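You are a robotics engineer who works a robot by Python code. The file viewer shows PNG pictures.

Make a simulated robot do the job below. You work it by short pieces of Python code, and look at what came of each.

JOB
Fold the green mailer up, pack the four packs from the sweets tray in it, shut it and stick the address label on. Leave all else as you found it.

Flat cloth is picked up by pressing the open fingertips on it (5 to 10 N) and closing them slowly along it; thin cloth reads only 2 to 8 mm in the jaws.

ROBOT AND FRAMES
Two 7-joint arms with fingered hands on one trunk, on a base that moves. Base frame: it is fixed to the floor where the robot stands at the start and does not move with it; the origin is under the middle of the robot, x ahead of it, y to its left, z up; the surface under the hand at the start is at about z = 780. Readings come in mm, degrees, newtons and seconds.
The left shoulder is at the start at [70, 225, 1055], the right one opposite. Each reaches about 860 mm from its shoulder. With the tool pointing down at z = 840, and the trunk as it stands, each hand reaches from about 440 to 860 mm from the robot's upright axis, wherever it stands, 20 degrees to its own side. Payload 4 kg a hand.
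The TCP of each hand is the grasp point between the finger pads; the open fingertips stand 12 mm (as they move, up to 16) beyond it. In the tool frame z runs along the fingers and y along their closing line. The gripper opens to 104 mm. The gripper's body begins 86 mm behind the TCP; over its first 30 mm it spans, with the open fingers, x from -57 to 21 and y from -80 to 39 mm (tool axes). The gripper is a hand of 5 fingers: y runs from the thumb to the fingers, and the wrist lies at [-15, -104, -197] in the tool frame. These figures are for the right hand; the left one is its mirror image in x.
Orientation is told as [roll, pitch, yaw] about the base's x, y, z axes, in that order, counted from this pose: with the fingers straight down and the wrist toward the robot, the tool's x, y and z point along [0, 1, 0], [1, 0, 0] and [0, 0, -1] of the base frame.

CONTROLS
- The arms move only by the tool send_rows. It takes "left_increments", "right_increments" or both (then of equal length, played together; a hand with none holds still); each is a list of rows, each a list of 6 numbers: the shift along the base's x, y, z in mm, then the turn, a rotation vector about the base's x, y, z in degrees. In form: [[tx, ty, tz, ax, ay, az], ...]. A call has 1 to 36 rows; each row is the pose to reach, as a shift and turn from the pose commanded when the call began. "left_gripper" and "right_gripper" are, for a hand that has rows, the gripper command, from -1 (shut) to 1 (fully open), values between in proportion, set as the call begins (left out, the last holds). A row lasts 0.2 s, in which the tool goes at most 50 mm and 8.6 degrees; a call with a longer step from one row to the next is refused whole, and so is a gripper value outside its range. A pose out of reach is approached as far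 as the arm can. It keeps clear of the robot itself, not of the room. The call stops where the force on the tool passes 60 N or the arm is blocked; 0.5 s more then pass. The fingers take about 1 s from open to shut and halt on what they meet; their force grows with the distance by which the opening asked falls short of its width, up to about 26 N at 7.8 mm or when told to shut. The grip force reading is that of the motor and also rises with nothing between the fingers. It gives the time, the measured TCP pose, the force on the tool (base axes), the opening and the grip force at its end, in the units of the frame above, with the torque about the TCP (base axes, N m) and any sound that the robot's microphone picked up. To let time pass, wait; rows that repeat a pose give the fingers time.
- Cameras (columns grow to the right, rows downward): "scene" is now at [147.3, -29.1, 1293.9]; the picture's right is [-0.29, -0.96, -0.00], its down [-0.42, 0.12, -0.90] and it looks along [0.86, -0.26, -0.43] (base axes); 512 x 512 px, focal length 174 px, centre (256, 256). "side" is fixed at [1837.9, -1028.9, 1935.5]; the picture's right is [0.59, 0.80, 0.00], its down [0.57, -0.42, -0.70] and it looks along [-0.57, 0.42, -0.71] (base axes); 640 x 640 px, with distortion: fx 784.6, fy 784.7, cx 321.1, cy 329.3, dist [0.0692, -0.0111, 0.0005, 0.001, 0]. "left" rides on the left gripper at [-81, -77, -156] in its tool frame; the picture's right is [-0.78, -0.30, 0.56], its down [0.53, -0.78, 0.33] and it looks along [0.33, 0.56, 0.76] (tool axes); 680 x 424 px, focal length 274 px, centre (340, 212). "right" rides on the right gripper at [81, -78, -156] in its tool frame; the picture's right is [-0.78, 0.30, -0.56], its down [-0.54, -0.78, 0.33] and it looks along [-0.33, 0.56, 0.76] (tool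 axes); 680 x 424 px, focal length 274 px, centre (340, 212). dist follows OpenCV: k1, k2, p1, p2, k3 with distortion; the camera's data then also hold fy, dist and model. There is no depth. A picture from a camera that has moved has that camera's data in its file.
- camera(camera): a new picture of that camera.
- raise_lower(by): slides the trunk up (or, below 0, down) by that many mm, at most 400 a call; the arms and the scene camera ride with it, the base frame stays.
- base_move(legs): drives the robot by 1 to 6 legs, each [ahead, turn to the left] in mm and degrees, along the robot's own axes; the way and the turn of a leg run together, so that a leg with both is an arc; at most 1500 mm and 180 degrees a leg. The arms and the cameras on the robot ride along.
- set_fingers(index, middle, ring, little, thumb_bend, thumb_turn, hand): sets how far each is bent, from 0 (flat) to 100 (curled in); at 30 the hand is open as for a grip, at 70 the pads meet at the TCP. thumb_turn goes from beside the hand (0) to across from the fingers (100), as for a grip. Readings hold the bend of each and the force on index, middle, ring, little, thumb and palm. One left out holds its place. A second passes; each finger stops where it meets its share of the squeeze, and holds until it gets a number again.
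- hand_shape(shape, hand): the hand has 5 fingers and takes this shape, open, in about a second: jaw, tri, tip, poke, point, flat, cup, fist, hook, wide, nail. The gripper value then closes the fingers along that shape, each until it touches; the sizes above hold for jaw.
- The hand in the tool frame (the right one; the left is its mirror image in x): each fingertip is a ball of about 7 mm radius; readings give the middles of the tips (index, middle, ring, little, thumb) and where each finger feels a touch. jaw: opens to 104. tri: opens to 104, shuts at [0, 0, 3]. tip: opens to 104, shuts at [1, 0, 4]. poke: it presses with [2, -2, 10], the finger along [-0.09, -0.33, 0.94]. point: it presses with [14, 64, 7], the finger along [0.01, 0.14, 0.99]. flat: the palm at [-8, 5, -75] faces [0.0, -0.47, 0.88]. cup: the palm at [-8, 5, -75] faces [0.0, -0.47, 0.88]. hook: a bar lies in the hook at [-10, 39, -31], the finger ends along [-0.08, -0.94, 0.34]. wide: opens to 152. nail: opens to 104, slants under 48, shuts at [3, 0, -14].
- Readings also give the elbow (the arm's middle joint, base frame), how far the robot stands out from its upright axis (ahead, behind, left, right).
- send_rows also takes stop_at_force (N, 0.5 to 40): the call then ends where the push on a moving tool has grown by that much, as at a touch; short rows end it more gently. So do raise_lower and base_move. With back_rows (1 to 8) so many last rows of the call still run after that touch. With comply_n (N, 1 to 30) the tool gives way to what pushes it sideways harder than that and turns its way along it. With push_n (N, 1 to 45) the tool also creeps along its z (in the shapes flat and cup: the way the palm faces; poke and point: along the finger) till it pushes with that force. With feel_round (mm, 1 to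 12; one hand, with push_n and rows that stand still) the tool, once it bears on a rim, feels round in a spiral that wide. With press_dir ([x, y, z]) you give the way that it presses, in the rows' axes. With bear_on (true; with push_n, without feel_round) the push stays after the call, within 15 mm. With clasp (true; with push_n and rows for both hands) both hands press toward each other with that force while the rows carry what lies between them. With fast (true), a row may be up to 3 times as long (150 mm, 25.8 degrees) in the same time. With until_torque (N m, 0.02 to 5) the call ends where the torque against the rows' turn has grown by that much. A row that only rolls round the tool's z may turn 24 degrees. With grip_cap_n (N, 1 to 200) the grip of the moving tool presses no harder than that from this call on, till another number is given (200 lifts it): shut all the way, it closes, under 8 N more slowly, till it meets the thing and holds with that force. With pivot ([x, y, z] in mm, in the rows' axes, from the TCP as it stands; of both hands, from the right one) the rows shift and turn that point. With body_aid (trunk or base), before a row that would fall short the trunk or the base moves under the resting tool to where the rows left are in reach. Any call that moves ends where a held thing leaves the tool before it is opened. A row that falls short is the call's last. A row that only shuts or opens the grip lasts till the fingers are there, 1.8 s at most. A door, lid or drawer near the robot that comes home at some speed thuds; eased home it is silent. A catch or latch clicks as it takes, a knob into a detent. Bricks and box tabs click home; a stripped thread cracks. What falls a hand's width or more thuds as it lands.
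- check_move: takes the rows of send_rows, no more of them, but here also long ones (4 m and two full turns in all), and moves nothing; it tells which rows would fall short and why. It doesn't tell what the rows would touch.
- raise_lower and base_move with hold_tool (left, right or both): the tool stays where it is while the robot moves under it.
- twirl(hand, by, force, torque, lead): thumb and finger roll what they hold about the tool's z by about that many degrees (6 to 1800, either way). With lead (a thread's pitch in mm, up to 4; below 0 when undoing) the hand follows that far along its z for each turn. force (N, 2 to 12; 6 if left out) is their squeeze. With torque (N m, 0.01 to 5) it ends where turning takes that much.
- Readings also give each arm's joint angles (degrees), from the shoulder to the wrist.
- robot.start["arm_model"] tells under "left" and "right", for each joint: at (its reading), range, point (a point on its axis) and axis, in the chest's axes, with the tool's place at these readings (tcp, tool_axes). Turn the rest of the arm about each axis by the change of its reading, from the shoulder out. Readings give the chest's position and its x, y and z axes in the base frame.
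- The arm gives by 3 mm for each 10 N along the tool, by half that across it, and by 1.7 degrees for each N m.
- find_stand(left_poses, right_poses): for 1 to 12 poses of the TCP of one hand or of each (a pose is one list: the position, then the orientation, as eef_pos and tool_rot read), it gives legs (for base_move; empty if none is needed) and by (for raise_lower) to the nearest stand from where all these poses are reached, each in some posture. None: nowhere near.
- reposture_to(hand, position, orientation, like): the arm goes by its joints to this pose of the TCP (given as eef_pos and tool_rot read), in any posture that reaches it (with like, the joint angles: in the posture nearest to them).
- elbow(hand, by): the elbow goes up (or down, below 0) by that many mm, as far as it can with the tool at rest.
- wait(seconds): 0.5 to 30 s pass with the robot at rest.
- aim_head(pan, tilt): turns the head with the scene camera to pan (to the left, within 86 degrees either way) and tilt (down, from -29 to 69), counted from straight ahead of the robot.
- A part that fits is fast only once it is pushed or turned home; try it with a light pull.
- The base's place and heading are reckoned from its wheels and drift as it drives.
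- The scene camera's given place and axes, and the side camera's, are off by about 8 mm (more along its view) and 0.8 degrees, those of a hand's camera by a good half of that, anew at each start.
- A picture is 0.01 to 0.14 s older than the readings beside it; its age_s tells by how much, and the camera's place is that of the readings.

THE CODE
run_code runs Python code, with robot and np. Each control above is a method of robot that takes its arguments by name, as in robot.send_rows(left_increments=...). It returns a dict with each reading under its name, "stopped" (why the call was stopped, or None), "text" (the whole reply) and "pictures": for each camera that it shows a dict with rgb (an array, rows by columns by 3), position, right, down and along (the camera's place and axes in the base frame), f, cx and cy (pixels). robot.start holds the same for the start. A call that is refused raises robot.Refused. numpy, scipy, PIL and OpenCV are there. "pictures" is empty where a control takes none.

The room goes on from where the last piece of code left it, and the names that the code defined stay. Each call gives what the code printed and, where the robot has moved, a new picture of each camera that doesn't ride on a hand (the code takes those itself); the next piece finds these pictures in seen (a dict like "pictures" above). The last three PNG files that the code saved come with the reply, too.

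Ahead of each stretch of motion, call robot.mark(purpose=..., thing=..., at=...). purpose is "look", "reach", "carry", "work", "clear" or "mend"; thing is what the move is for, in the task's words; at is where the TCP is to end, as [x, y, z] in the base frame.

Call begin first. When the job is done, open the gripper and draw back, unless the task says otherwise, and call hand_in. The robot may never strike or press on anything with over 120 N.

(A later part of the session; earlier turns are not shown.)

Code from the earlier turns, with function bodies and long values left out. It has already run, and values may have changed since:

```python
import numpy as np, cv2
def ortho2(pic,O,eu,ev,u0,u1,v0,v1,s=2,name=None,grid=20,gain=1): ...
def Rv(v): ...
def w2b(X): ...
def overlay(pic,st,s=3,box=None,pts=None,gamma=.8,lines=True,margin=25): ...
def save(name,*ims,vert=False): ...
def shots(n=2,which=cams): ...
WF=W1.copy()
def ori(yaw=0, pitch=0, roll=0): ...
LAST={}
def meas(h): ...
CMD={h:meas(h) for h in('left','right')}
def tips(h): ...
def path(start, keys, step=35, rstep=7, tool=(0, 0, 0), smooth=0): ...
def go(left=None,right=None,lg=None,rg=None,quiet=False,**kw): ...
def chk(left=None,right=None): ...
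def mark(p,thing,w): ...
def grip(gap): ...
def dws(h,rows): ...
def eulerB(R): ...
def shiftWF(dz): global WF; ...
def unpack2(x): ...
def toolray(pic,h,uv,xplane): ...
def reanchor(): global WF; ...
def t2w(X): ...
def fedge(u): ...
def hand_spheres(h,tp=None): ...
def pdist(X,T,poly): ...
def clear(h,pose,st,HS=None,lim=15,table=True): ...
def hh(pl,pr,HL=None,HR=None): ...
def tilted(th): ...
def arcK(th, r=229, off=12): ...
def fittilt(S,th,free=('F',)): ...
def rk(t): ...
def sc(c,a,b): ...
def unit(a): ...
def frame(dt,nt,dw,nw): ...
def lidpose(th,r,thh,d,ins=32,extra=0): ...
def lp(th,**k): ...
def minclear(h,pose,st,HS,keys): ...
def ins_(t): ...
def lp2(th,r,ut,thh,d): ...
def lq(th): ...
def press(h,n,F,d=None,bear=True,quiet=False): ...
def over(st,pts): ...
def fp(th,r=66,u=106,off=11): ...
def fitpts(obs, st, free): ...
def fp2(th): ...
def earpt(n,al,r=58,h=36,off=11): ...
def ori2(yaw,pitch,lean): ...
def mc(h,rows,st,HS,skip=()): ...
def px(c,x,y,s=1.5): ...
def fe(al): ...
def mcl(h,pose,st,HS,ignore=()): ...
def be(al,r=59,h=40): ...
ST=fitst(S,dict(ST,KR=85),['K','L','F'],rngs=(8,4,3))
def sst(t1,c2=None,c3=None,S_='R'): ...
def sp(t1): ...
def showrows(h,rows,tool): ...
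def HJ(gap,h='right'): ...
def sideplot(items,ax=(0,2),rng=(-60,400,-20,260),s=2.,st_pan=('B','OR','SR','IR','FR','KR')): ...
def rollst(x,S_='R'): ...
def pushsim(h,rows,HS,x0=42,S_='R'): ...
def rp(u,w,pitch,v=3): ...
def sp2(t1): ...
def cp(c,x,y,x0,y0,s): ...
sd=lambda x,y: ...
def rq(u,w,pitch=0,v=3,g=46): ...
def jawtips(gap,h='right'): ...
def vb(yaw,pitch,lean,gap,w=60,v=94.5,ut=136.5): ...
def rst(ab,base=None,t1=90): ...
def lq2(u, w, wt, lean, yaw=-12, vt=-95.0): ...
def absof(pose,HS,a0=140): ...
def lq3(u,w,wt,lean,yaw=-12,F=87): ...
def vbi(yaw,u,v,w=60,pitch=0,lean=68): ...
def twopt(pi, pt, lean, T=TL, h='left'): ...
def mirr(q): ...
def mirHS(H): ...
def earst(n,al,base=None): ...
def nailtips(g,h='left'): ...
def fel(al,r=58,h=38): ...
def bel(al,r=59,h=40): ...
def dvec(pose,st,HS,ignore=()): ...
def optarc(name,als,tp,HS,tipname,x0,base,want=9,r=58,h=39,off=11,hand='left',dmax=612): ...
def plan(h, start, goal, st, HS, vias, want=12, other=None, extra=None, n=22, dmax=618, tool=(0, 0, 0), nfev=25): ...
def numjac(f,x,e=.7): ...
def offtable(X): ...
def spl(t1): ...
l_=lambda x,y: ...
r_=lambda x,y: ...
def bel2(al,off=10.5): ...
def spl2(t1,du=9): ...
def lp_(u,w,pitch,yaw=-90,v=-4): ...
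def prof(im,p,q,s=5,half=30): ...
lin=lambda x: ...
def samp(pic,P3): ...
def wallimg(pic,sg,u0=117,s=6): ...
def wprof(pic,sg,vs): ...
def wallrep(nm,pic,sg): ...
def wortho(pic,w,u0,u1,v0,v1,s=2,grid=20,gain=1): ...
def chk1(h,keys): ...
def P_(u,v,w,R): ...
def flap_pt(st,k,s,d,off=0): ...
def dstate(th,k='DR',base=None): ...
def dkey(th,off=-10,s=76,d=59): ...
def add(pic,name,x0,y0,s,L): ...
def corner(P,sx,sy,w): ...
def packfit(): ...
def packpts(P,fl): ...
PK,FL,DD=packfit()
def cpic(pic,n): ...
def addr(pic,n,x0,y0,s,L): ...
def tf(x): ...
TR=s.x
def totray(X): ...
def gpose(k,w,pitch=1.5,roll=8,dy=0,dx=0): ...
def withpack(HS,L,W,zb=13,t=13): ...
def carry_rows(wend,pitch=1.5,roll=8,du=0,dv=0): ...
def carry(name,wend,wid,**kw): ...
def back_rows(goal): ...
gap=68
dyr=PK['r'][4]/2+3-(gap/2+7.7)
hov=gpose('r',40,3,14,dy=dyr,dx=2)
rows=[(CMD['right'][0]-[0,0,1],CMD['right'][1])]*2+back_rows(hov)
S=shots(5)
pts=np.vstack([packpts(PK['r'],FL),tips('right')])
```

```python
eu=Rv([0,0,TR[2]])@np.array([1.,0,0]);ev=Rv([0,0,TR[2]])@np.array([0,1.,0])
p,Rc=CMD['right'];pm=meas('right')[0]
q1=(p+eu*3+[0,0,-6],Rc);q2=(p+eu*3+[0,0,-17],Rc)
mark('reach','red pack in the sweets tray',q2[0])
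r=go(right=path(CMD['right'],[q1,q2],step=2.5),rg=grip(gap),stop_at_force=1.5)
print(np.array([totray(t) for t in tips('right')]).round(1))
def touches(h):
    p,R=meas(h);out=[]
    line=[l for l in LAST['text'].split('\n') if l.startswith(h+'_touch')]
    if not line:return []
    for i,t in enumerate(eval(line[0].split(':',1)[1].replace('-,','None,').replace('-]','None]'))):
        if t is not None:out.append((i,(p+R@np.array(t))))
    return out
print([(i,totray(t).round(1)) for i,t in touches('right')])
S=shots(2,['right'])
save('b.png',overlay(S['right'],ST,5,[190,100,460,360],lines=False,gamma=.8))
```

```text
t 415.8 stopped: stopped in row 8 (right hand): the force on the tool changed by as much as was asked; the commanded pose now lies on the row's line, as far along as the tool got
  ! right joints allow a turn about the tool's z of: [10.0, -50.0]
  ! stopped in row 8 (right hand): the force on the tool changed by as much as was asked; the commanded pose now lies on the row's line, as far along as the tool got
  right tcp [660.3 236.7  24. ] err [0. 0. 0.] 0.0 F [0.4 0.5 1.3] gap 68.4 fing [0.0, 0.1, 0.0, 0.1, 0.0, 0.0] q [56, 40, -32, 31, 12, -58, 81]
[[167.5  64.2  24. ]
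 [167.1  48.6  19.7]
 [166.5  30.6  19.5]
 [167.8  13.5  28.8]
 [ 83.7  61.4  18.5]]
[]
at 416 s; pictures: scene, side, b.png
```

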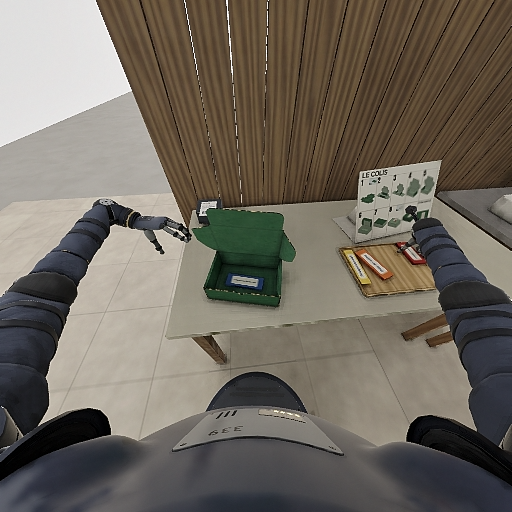

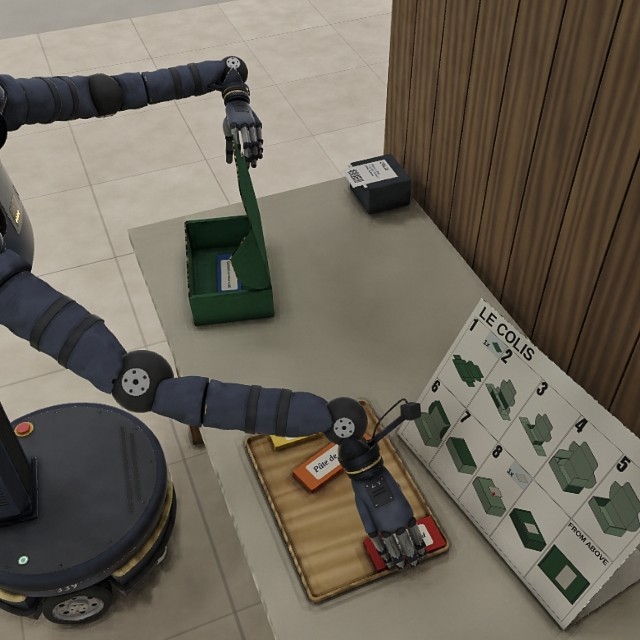

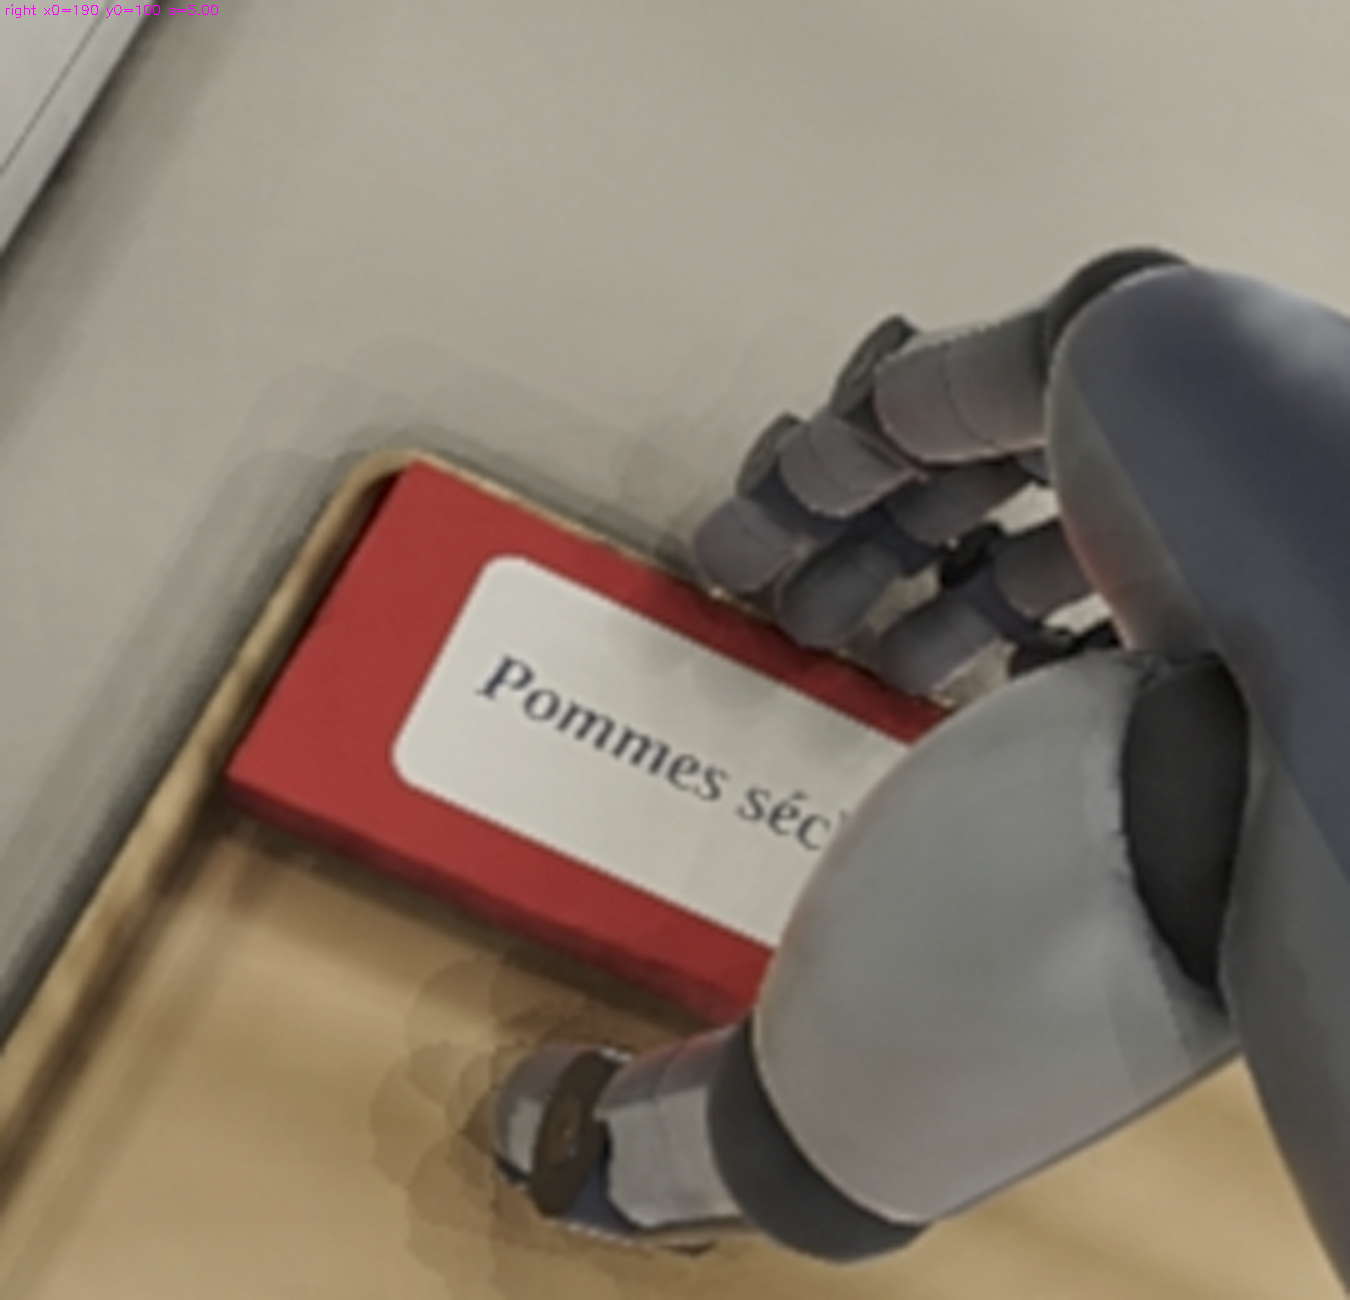

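```python
p,Rc=CMD['right']
rows=[(p-eu*a-ev*a*.15+[0,0,z],Rc) for a,z in[(4,0),(9,0),(14,-1),(19,-4),(22,-6)]]
mark('work','draw the red pack off the tray rim',rows[-1][0])
r=go(right=rows,rg=grip(gap))
print(np.array([totray(t) for t in tips('right')]).round(1))
print([(i,totray(t).round(1)) for i,t in touches('right')])
S=shots(2,['right'])
save('b.png',overlay(S['right'],ST,5,[190,100,460,360],lines=False,gamma=.8))
```

```text
t 417.2 stopped: None
  ! right joints allow a turn about the tool's z of: [20.0, -60.0]
  right tcp [639.2 228.3  18.7] err [-0.5 -0.1  0.7] 0.1 F [ 0.3  0.1 -0.3] gap 68.3 fing [0.0, 0.0, 0.1, 0.0, 0.1, 0.1] q [50, 41, -31, 41, 12, -63, 85]
[[145.   60.9  18.7]
 [144.5  45.3  14.3]
 [144.   27.3  14.1]
 [145.3  10.2  23.4]
 [ 61.1  58.1  13.3]]
[]
at 417 s; pictures: scene, side, b.png
```

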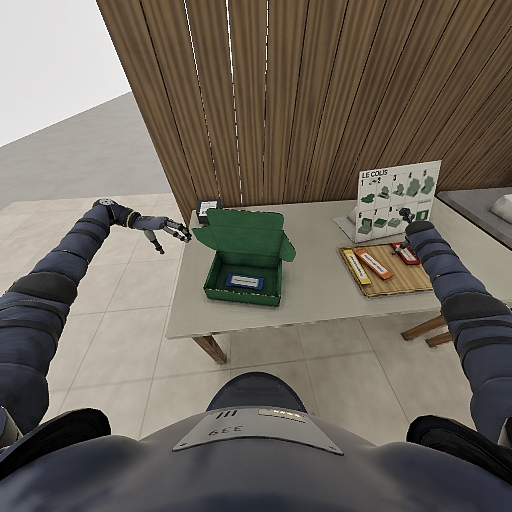

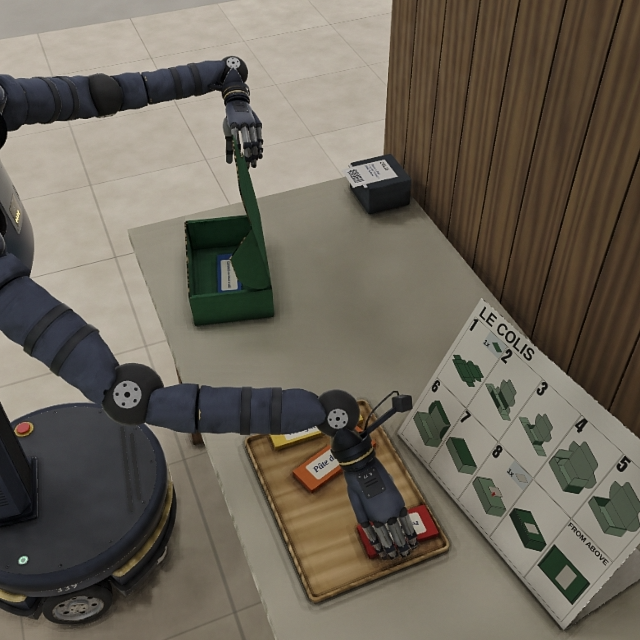

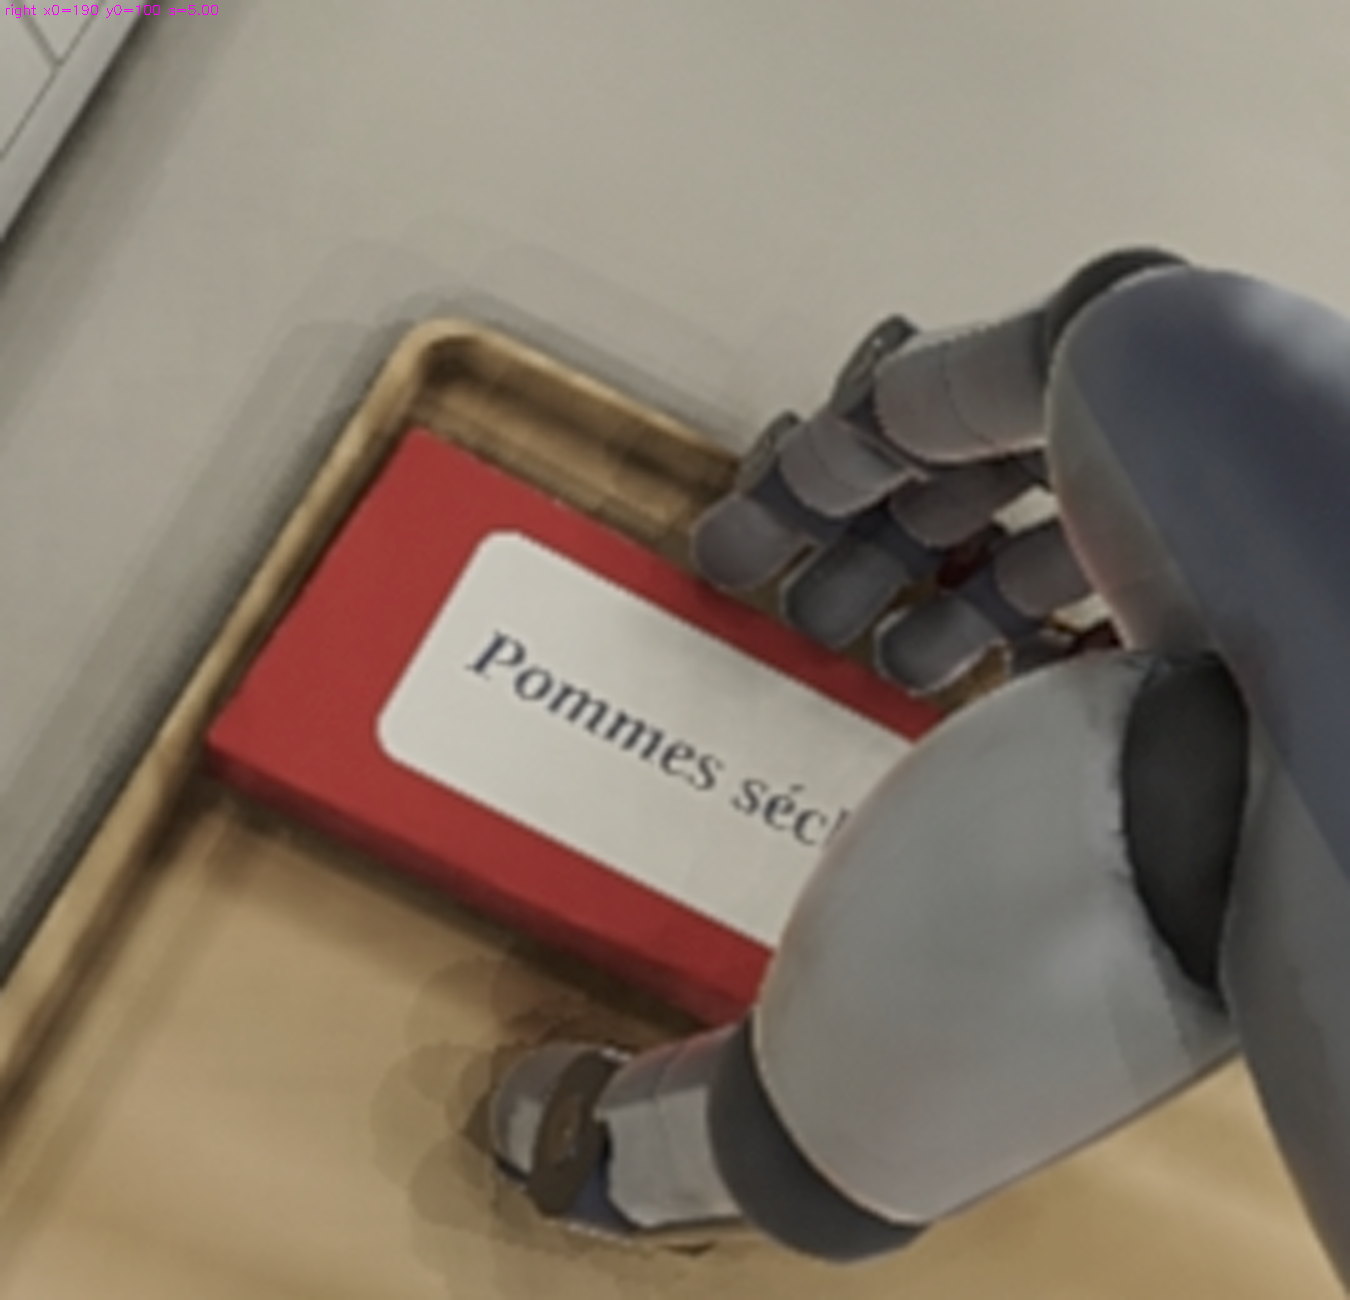

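```python
p,Rc=CMD['right'];pm=meas('right')[0]
q=(p+[0,0,17.4-pm[2]]+ev*1,ori(PK['r'][2]-90,1.8,9))
mark('reach','red pack in the sweets tray',q[0])
go(right=[q],rg=grip(gap),quiet=True)
r=go(right=[CMD['right']],rg=-1)
wg=meas('right')[0][2];print(wg)
if abs(LAST['right_finger_gap']-53)<7:
    ok=carry('red',wg-3.7+2.8+13.5+1,53,pitch=1.8,roll=9)
S=shots(3)
save('a.png',overlay(S['side'],ST,600),overlay(S['scene'],ST,600),overlay(S['left'],ST,600))
save('b.png',overlay(S['right'],ST,2.5,[0,0,680,424],lines=False,gamma=.7))
```

```text
t 419.3 stopped: None
  ! left_mean force: [-0.08, 0.13, -0.22]
  ! right_mean force: [-0.25, -0.2, 0.39]
  ! right_touch: [[4.8, 26.9, 4.3], [-11.7, 27.6, 4.9], [-28.4, 24.9, 0.3], -, [1.4, -27.8, 3.2]]
  ! right joints allow a turn about the tool's z of: [10.0, -60.0]
  right tcp [638.1 229.9  17.5] err [-1.3  0.5  0.8] 0.1 F [ 0.1 -0.3  0.7] gap 48.2 fing [7.5, 4.5, 2.0, 0.0, 13.4, 0.0] q [56, 37, -33, 30, 12, -63, 79]
17.476231112456844
t 420.4 stopped: None
  ! right_touch: [[5.3, 26.1, 4.6], [-11.0, 25.9, 4.2], [-26.2, 24.9, -0.6], -, [1.0, -29.6, 2.6]]
  ! right joints allow a turn about the tool's z of: [40.0, -110.0]
  right tcp [608.  205.3  67.1] err [-0.3  0.4 -0.3] 0.4 F [-0.6 -0.4 -0.8] gap 47.9 fing [7.2, 4.6, 1.7, 0.1, 13.4, 0.1] q [47, 46, -29, 59, 16, -78, 80]
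t 425.4 stopped: None
  ! right_touch: [[6.1, 27.2, 4.2], [-11.1, 26.5, 3.5], [-27.4, 26.2, 0.4], -, [0.1, -28.7, 3.2]]
  ! right joints allow a turn about the tool's z of: [40.0, -240.0]
  right tcp [-24.1  -0.   32.1] err [-2.6 -0.6  1. ] 0.6 F [-0.3  0.5 -0.1] gap 48.1 fing [7.3, 4.8, 1.5, 0.0, 13.6, 0.1] q [42, 11, -69, 104, 8, -91, 80]
at 425 s; pictures: scene, side, a.png, b.png
```

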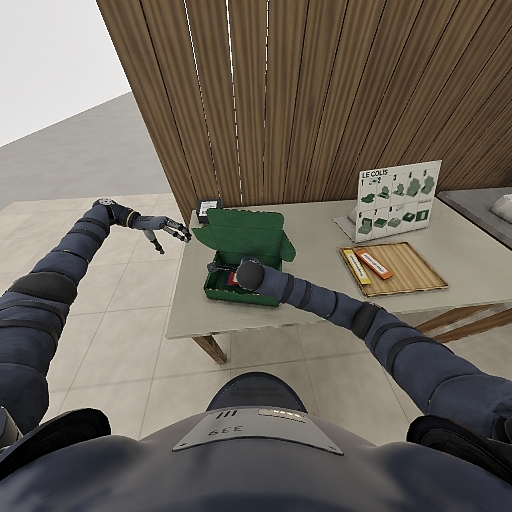

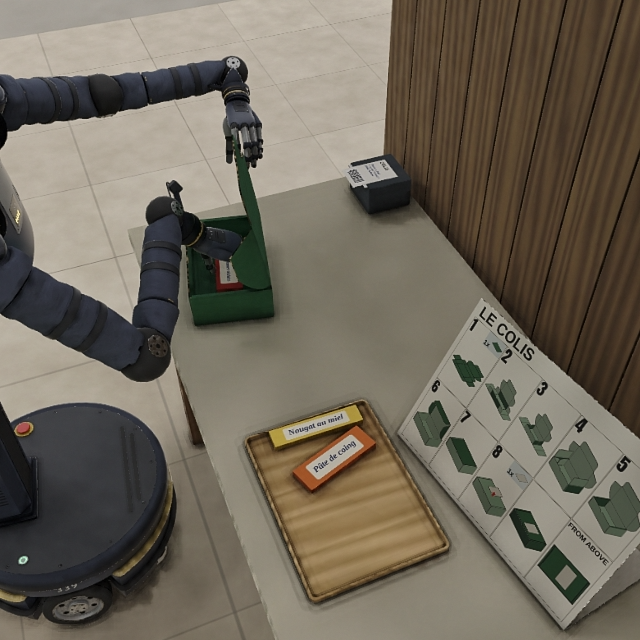

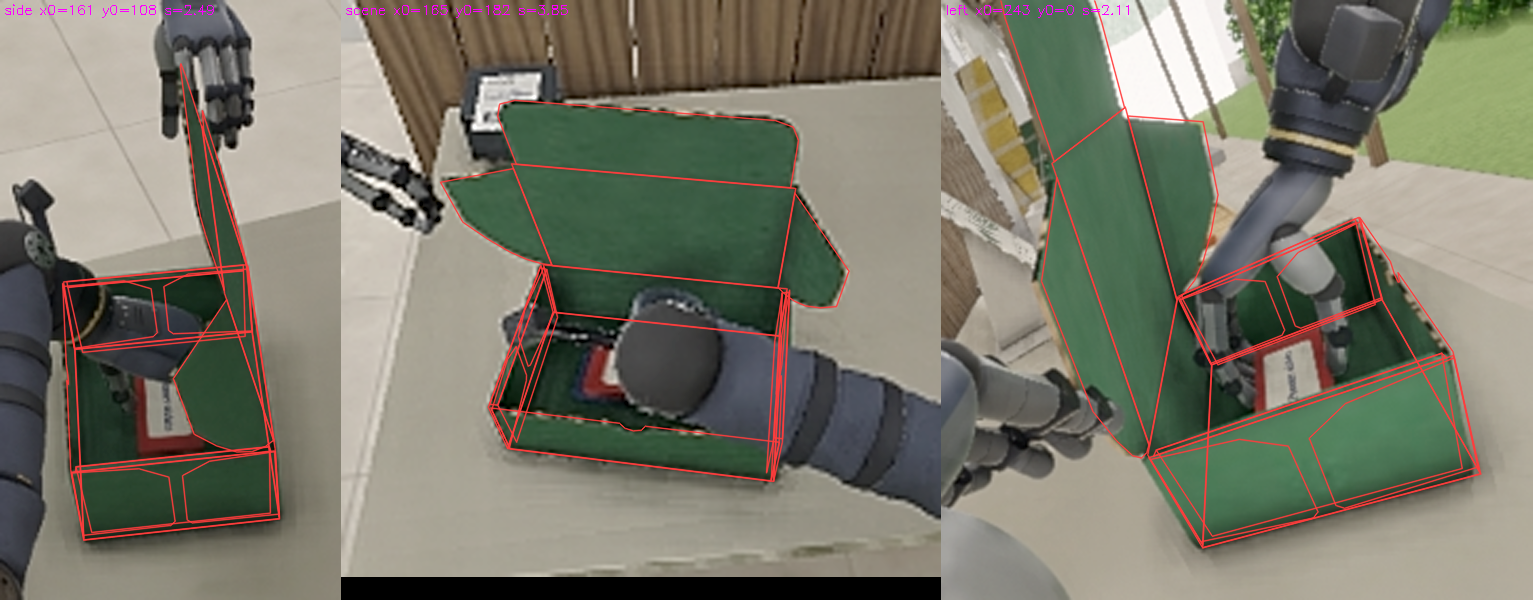

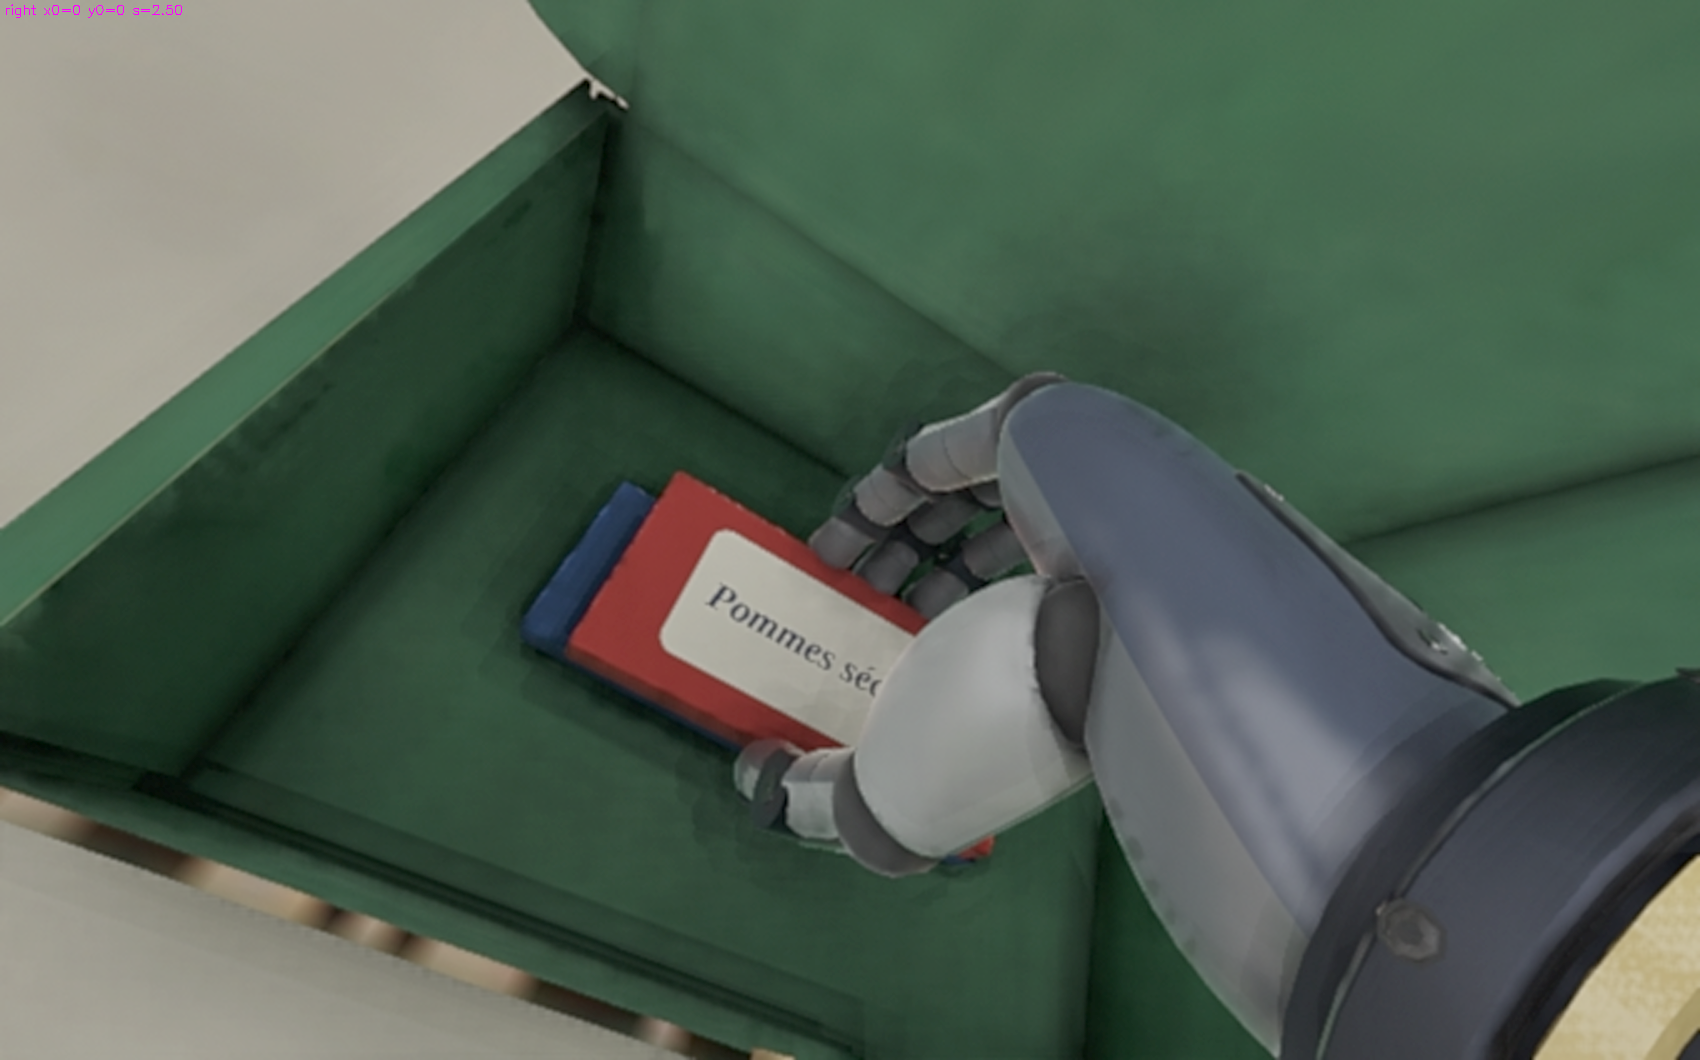

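```python
p,Rc=CMD['right']
mark('clear','red pack',p+[0,0,70])
go(right=[(p-[0,0,2],Rc)],rg=-1,quiet=True)
go(right=[CMD['right']],rg=grip(68),quiet=True)
g=gpose('o',17.2,1.5,8);hv=(g[0]+[0,0,16],g[1])
rows=back_rows(hv);rows+=path(hv,[g],step=8)
mark('reach','orange pack in the sweets tray',g[0])
r=go(right=rows,rg=grip(68))
print(np.array([totray(t) for t in tips('right')]).round(1))
S=shots(3)
save('a.png',overlay(S['side'],ST,600),overlay(S['scene'],ST,600),overlay(S['left'],ST,600))
save('b.png',overlay(S['right'],ST,2.5,[0,0,680,424],lines=False,gamma=.8,pts=np.vstack([packpts(PK[k],FL) for k in 'oy'])))
```

```text
t 431.6 stopped: None
  ! right joints allow a turn about the tool's z of: [90.0, -70.0]
  right tcp [485.6 152.8  16.1] err [-1.4 -0.1 -1.1] 0.2 F [ 0.9  0.  -0.3] gap 67.7 fing [0.0, 0.1, 0.0, 0.0, 0.0, 0.0] q [34, 51, -37, 86, 20, -80, 89]
[[ -26.2   36.8   14.7]
 [ -21.3   21.    11.9]
 [ -14.4    4.9   13.8]
 [  -9.9  -10.5   22.9]
 [-103.1    6.    12.2]]
at 432 s; pictures: scene, side, a.png, b.png
```

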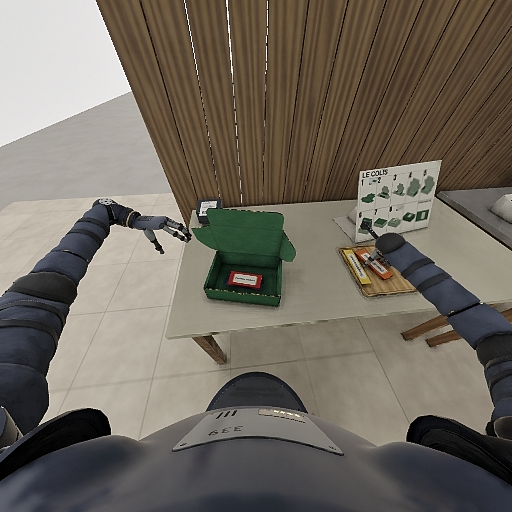

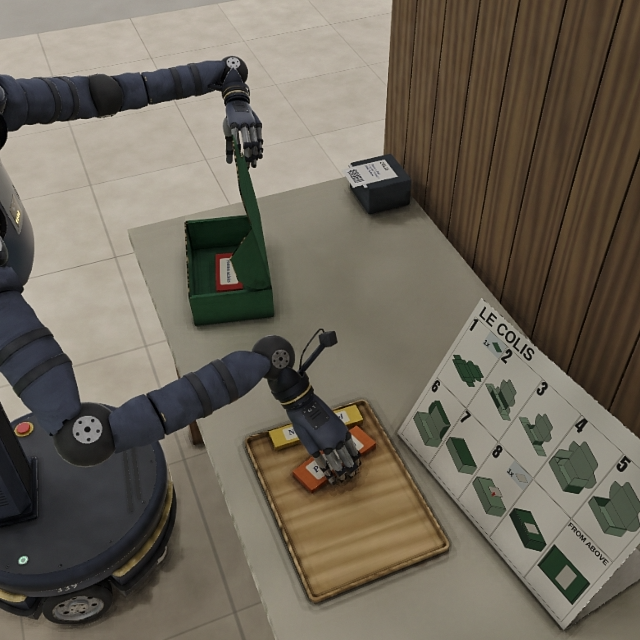

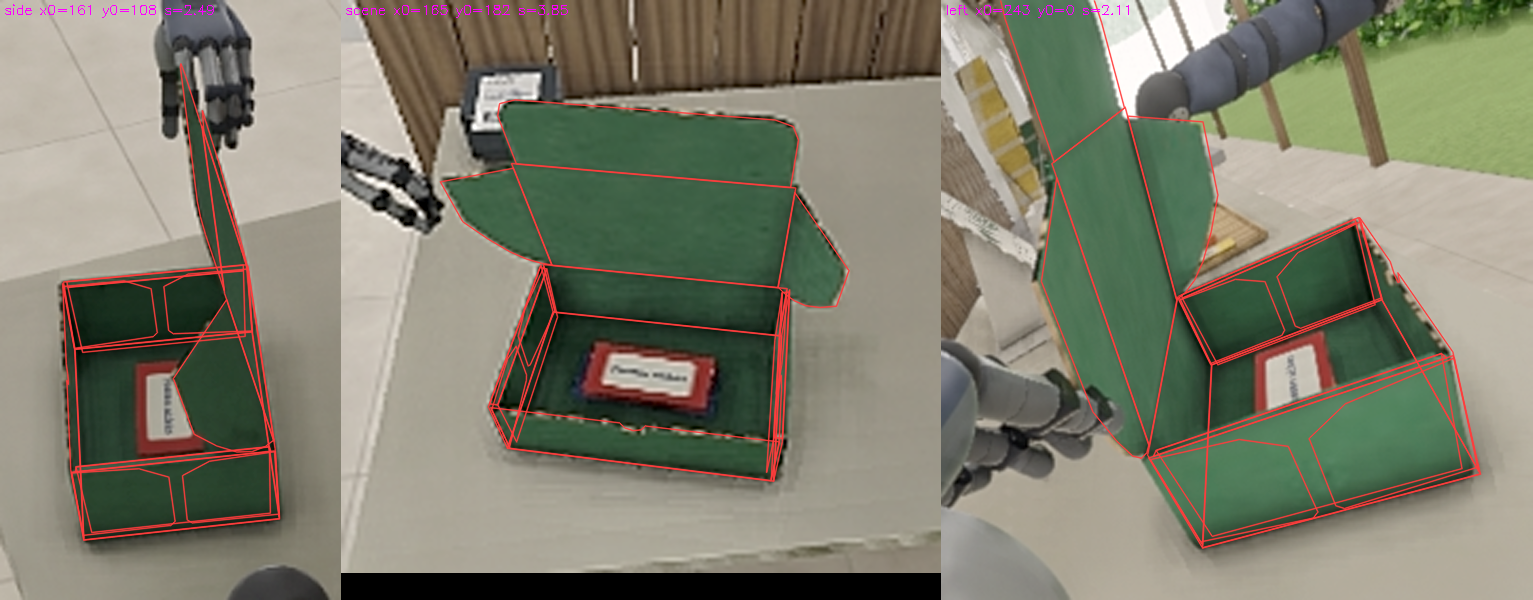

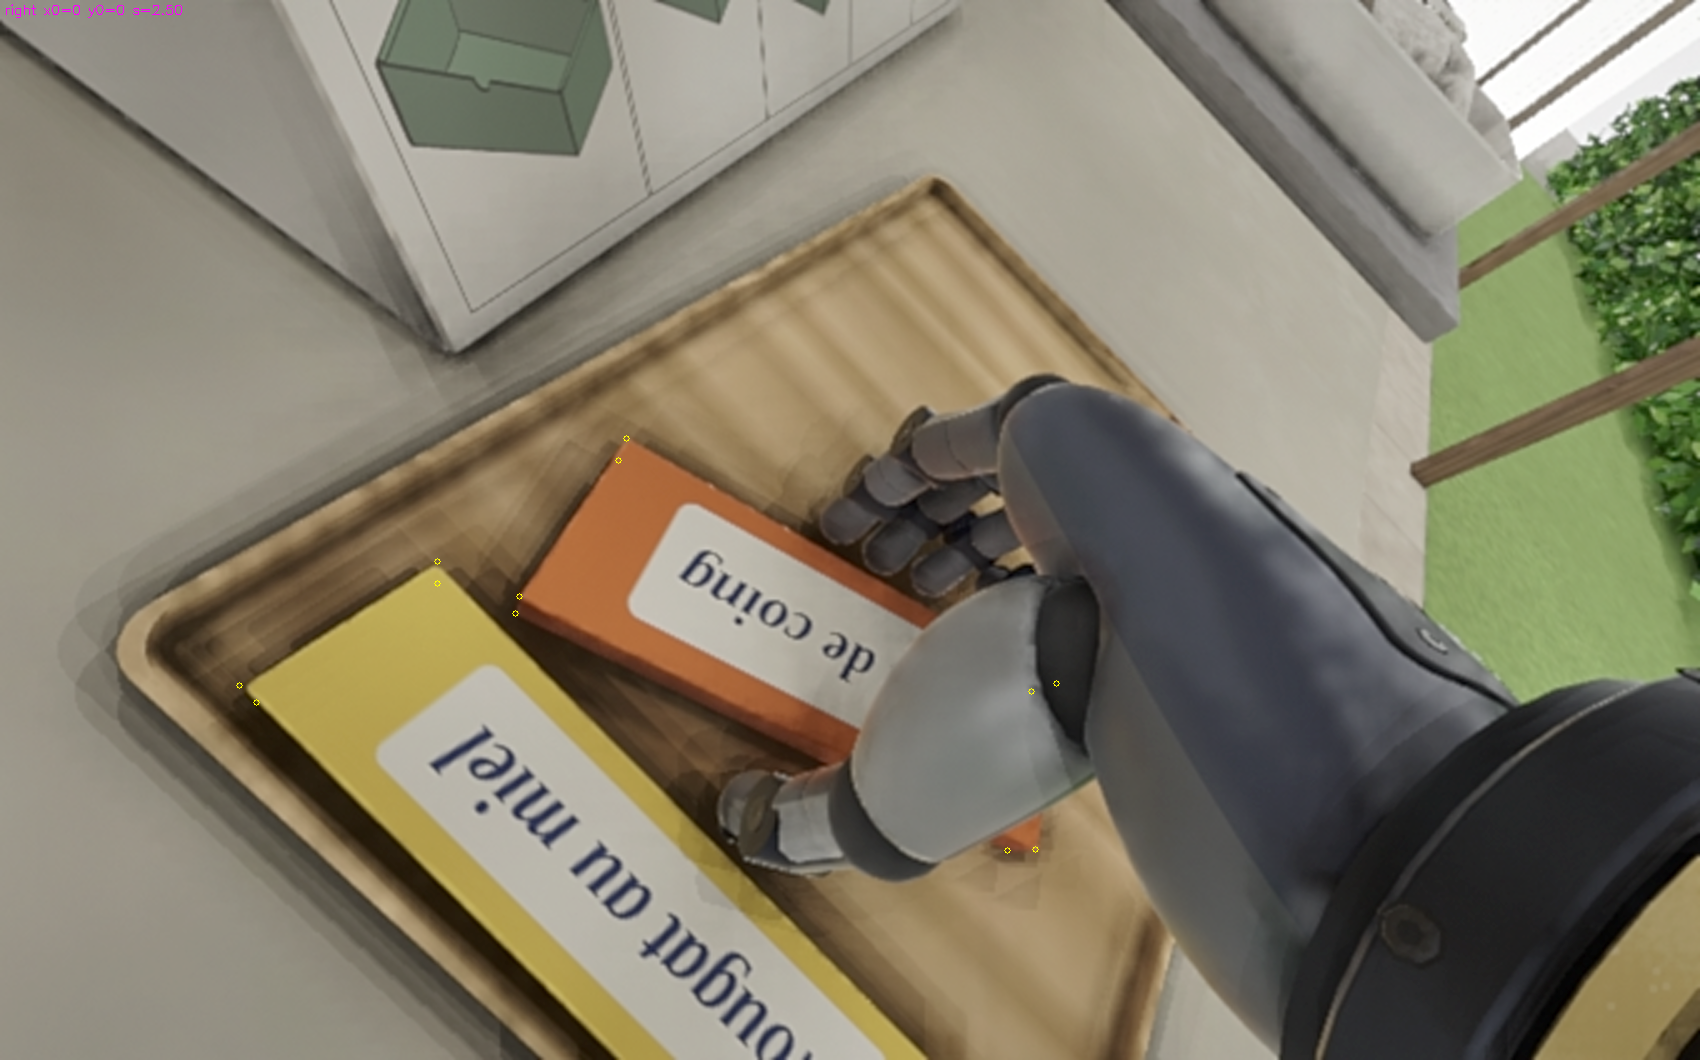

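```python
SJ=S
mark('reach','orange pack in the sweets tray',CMD['right'][0])
r=go(right=[CMD['right']],rg=-1)
if abs(LAST['right_finger_gap']-46)<7:
    ok=carry('orange',41,46,pitch=1.5,roll=8)
S=shots(3)
save('a.png',overlay(S['side'],ST,600),overlay(S['scene'],ST,600),overlay(S['left'],ST,600))
save('b.png',overlay(S['right'],ST,2.5,[0,0,680,424],lines=False,gamma=.7))
def trayortho(pic,w,u0,u1,v0,v1,s=5):
    return ortho2(pic,w2b(np.array([TR[0],TR[1],w])),WF[:3,:3]@eu,WF[:3,:3]@ev,u0,u1,v0,v1,s=s,grid=10)
save('c.png',trayortho(SJ['right'],17,-190,-90,-30,130,s=6),trayortho(SJ['right'],11,-190,-90,-30,130,s=6))
```

```text
t 432.9 stopped: None
  ! left_mean force: [0.13, -0.14, 0.18]
  ! right_mean force: [0.12, 0.13, -0.03]
  ! right_touch: [[6.3, 24.9, 4.7], [-11.3, 25.4, 3.7], [-28.1, 25.4, 1.3], -, [0.4, -27.1, 3.5]]
  ! right joints allow a turn about the tool's z of: [90.0, -70.0]
  right tcp [485.4 152.8  16.4] err [-1.6 -0.1 -0.8] 0.2 F [-0.1 -0.2  0.3] gap 46.6 fing [5.2, 2.6, 1.9, 0.1, 9.7, 0.0] q [34, 51, -37, 86, 20, -80, 89]
t 434.0 stopped: None
  ! right_touch: [[6.0, 25.5, 3.6], [-10.9, 25.1, 3.8], [-26.5, 24.3, -0.2], -, [1.2, -27.1, 2.8]]
  ! right joints allow a turn about the tool's z of: [110.0, -220.0]
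  right tcp [457.  127.2  71.3] err [0.2 0.3 1.1] 0.0 F [-0.1  0.3 -1.2] gap 45.8 fing [7.2, 4.2, 2.5, 0.0, 14.0, 0.0] q [34, 56, -36, 99, 24, -88, 89]
t 437.9 stopped: None
  ! right_touch: [[6.5, 24.9, 3.6], [-11.5, 25.6, 3.6], [-28.1, 25.1, 0.1], -, [-1.4, -27.0, 2.6]]
  ! right joints allow a turn about the tool's z of: [40.0, -240.0]
  right tcp [-20.2   1.2  42.6] err [1.3 0.6 1.6] 0.6 F [-0.4 -0.3 -1.4] gap 44.9 fing [7.0, 4.3, 2.5, 0.0, 13.7, 0.0] q [43, 11, -68, 104, 9, -93, 80]
at 438 s; pictures: scene, side, a.png, b.png, c.png
```

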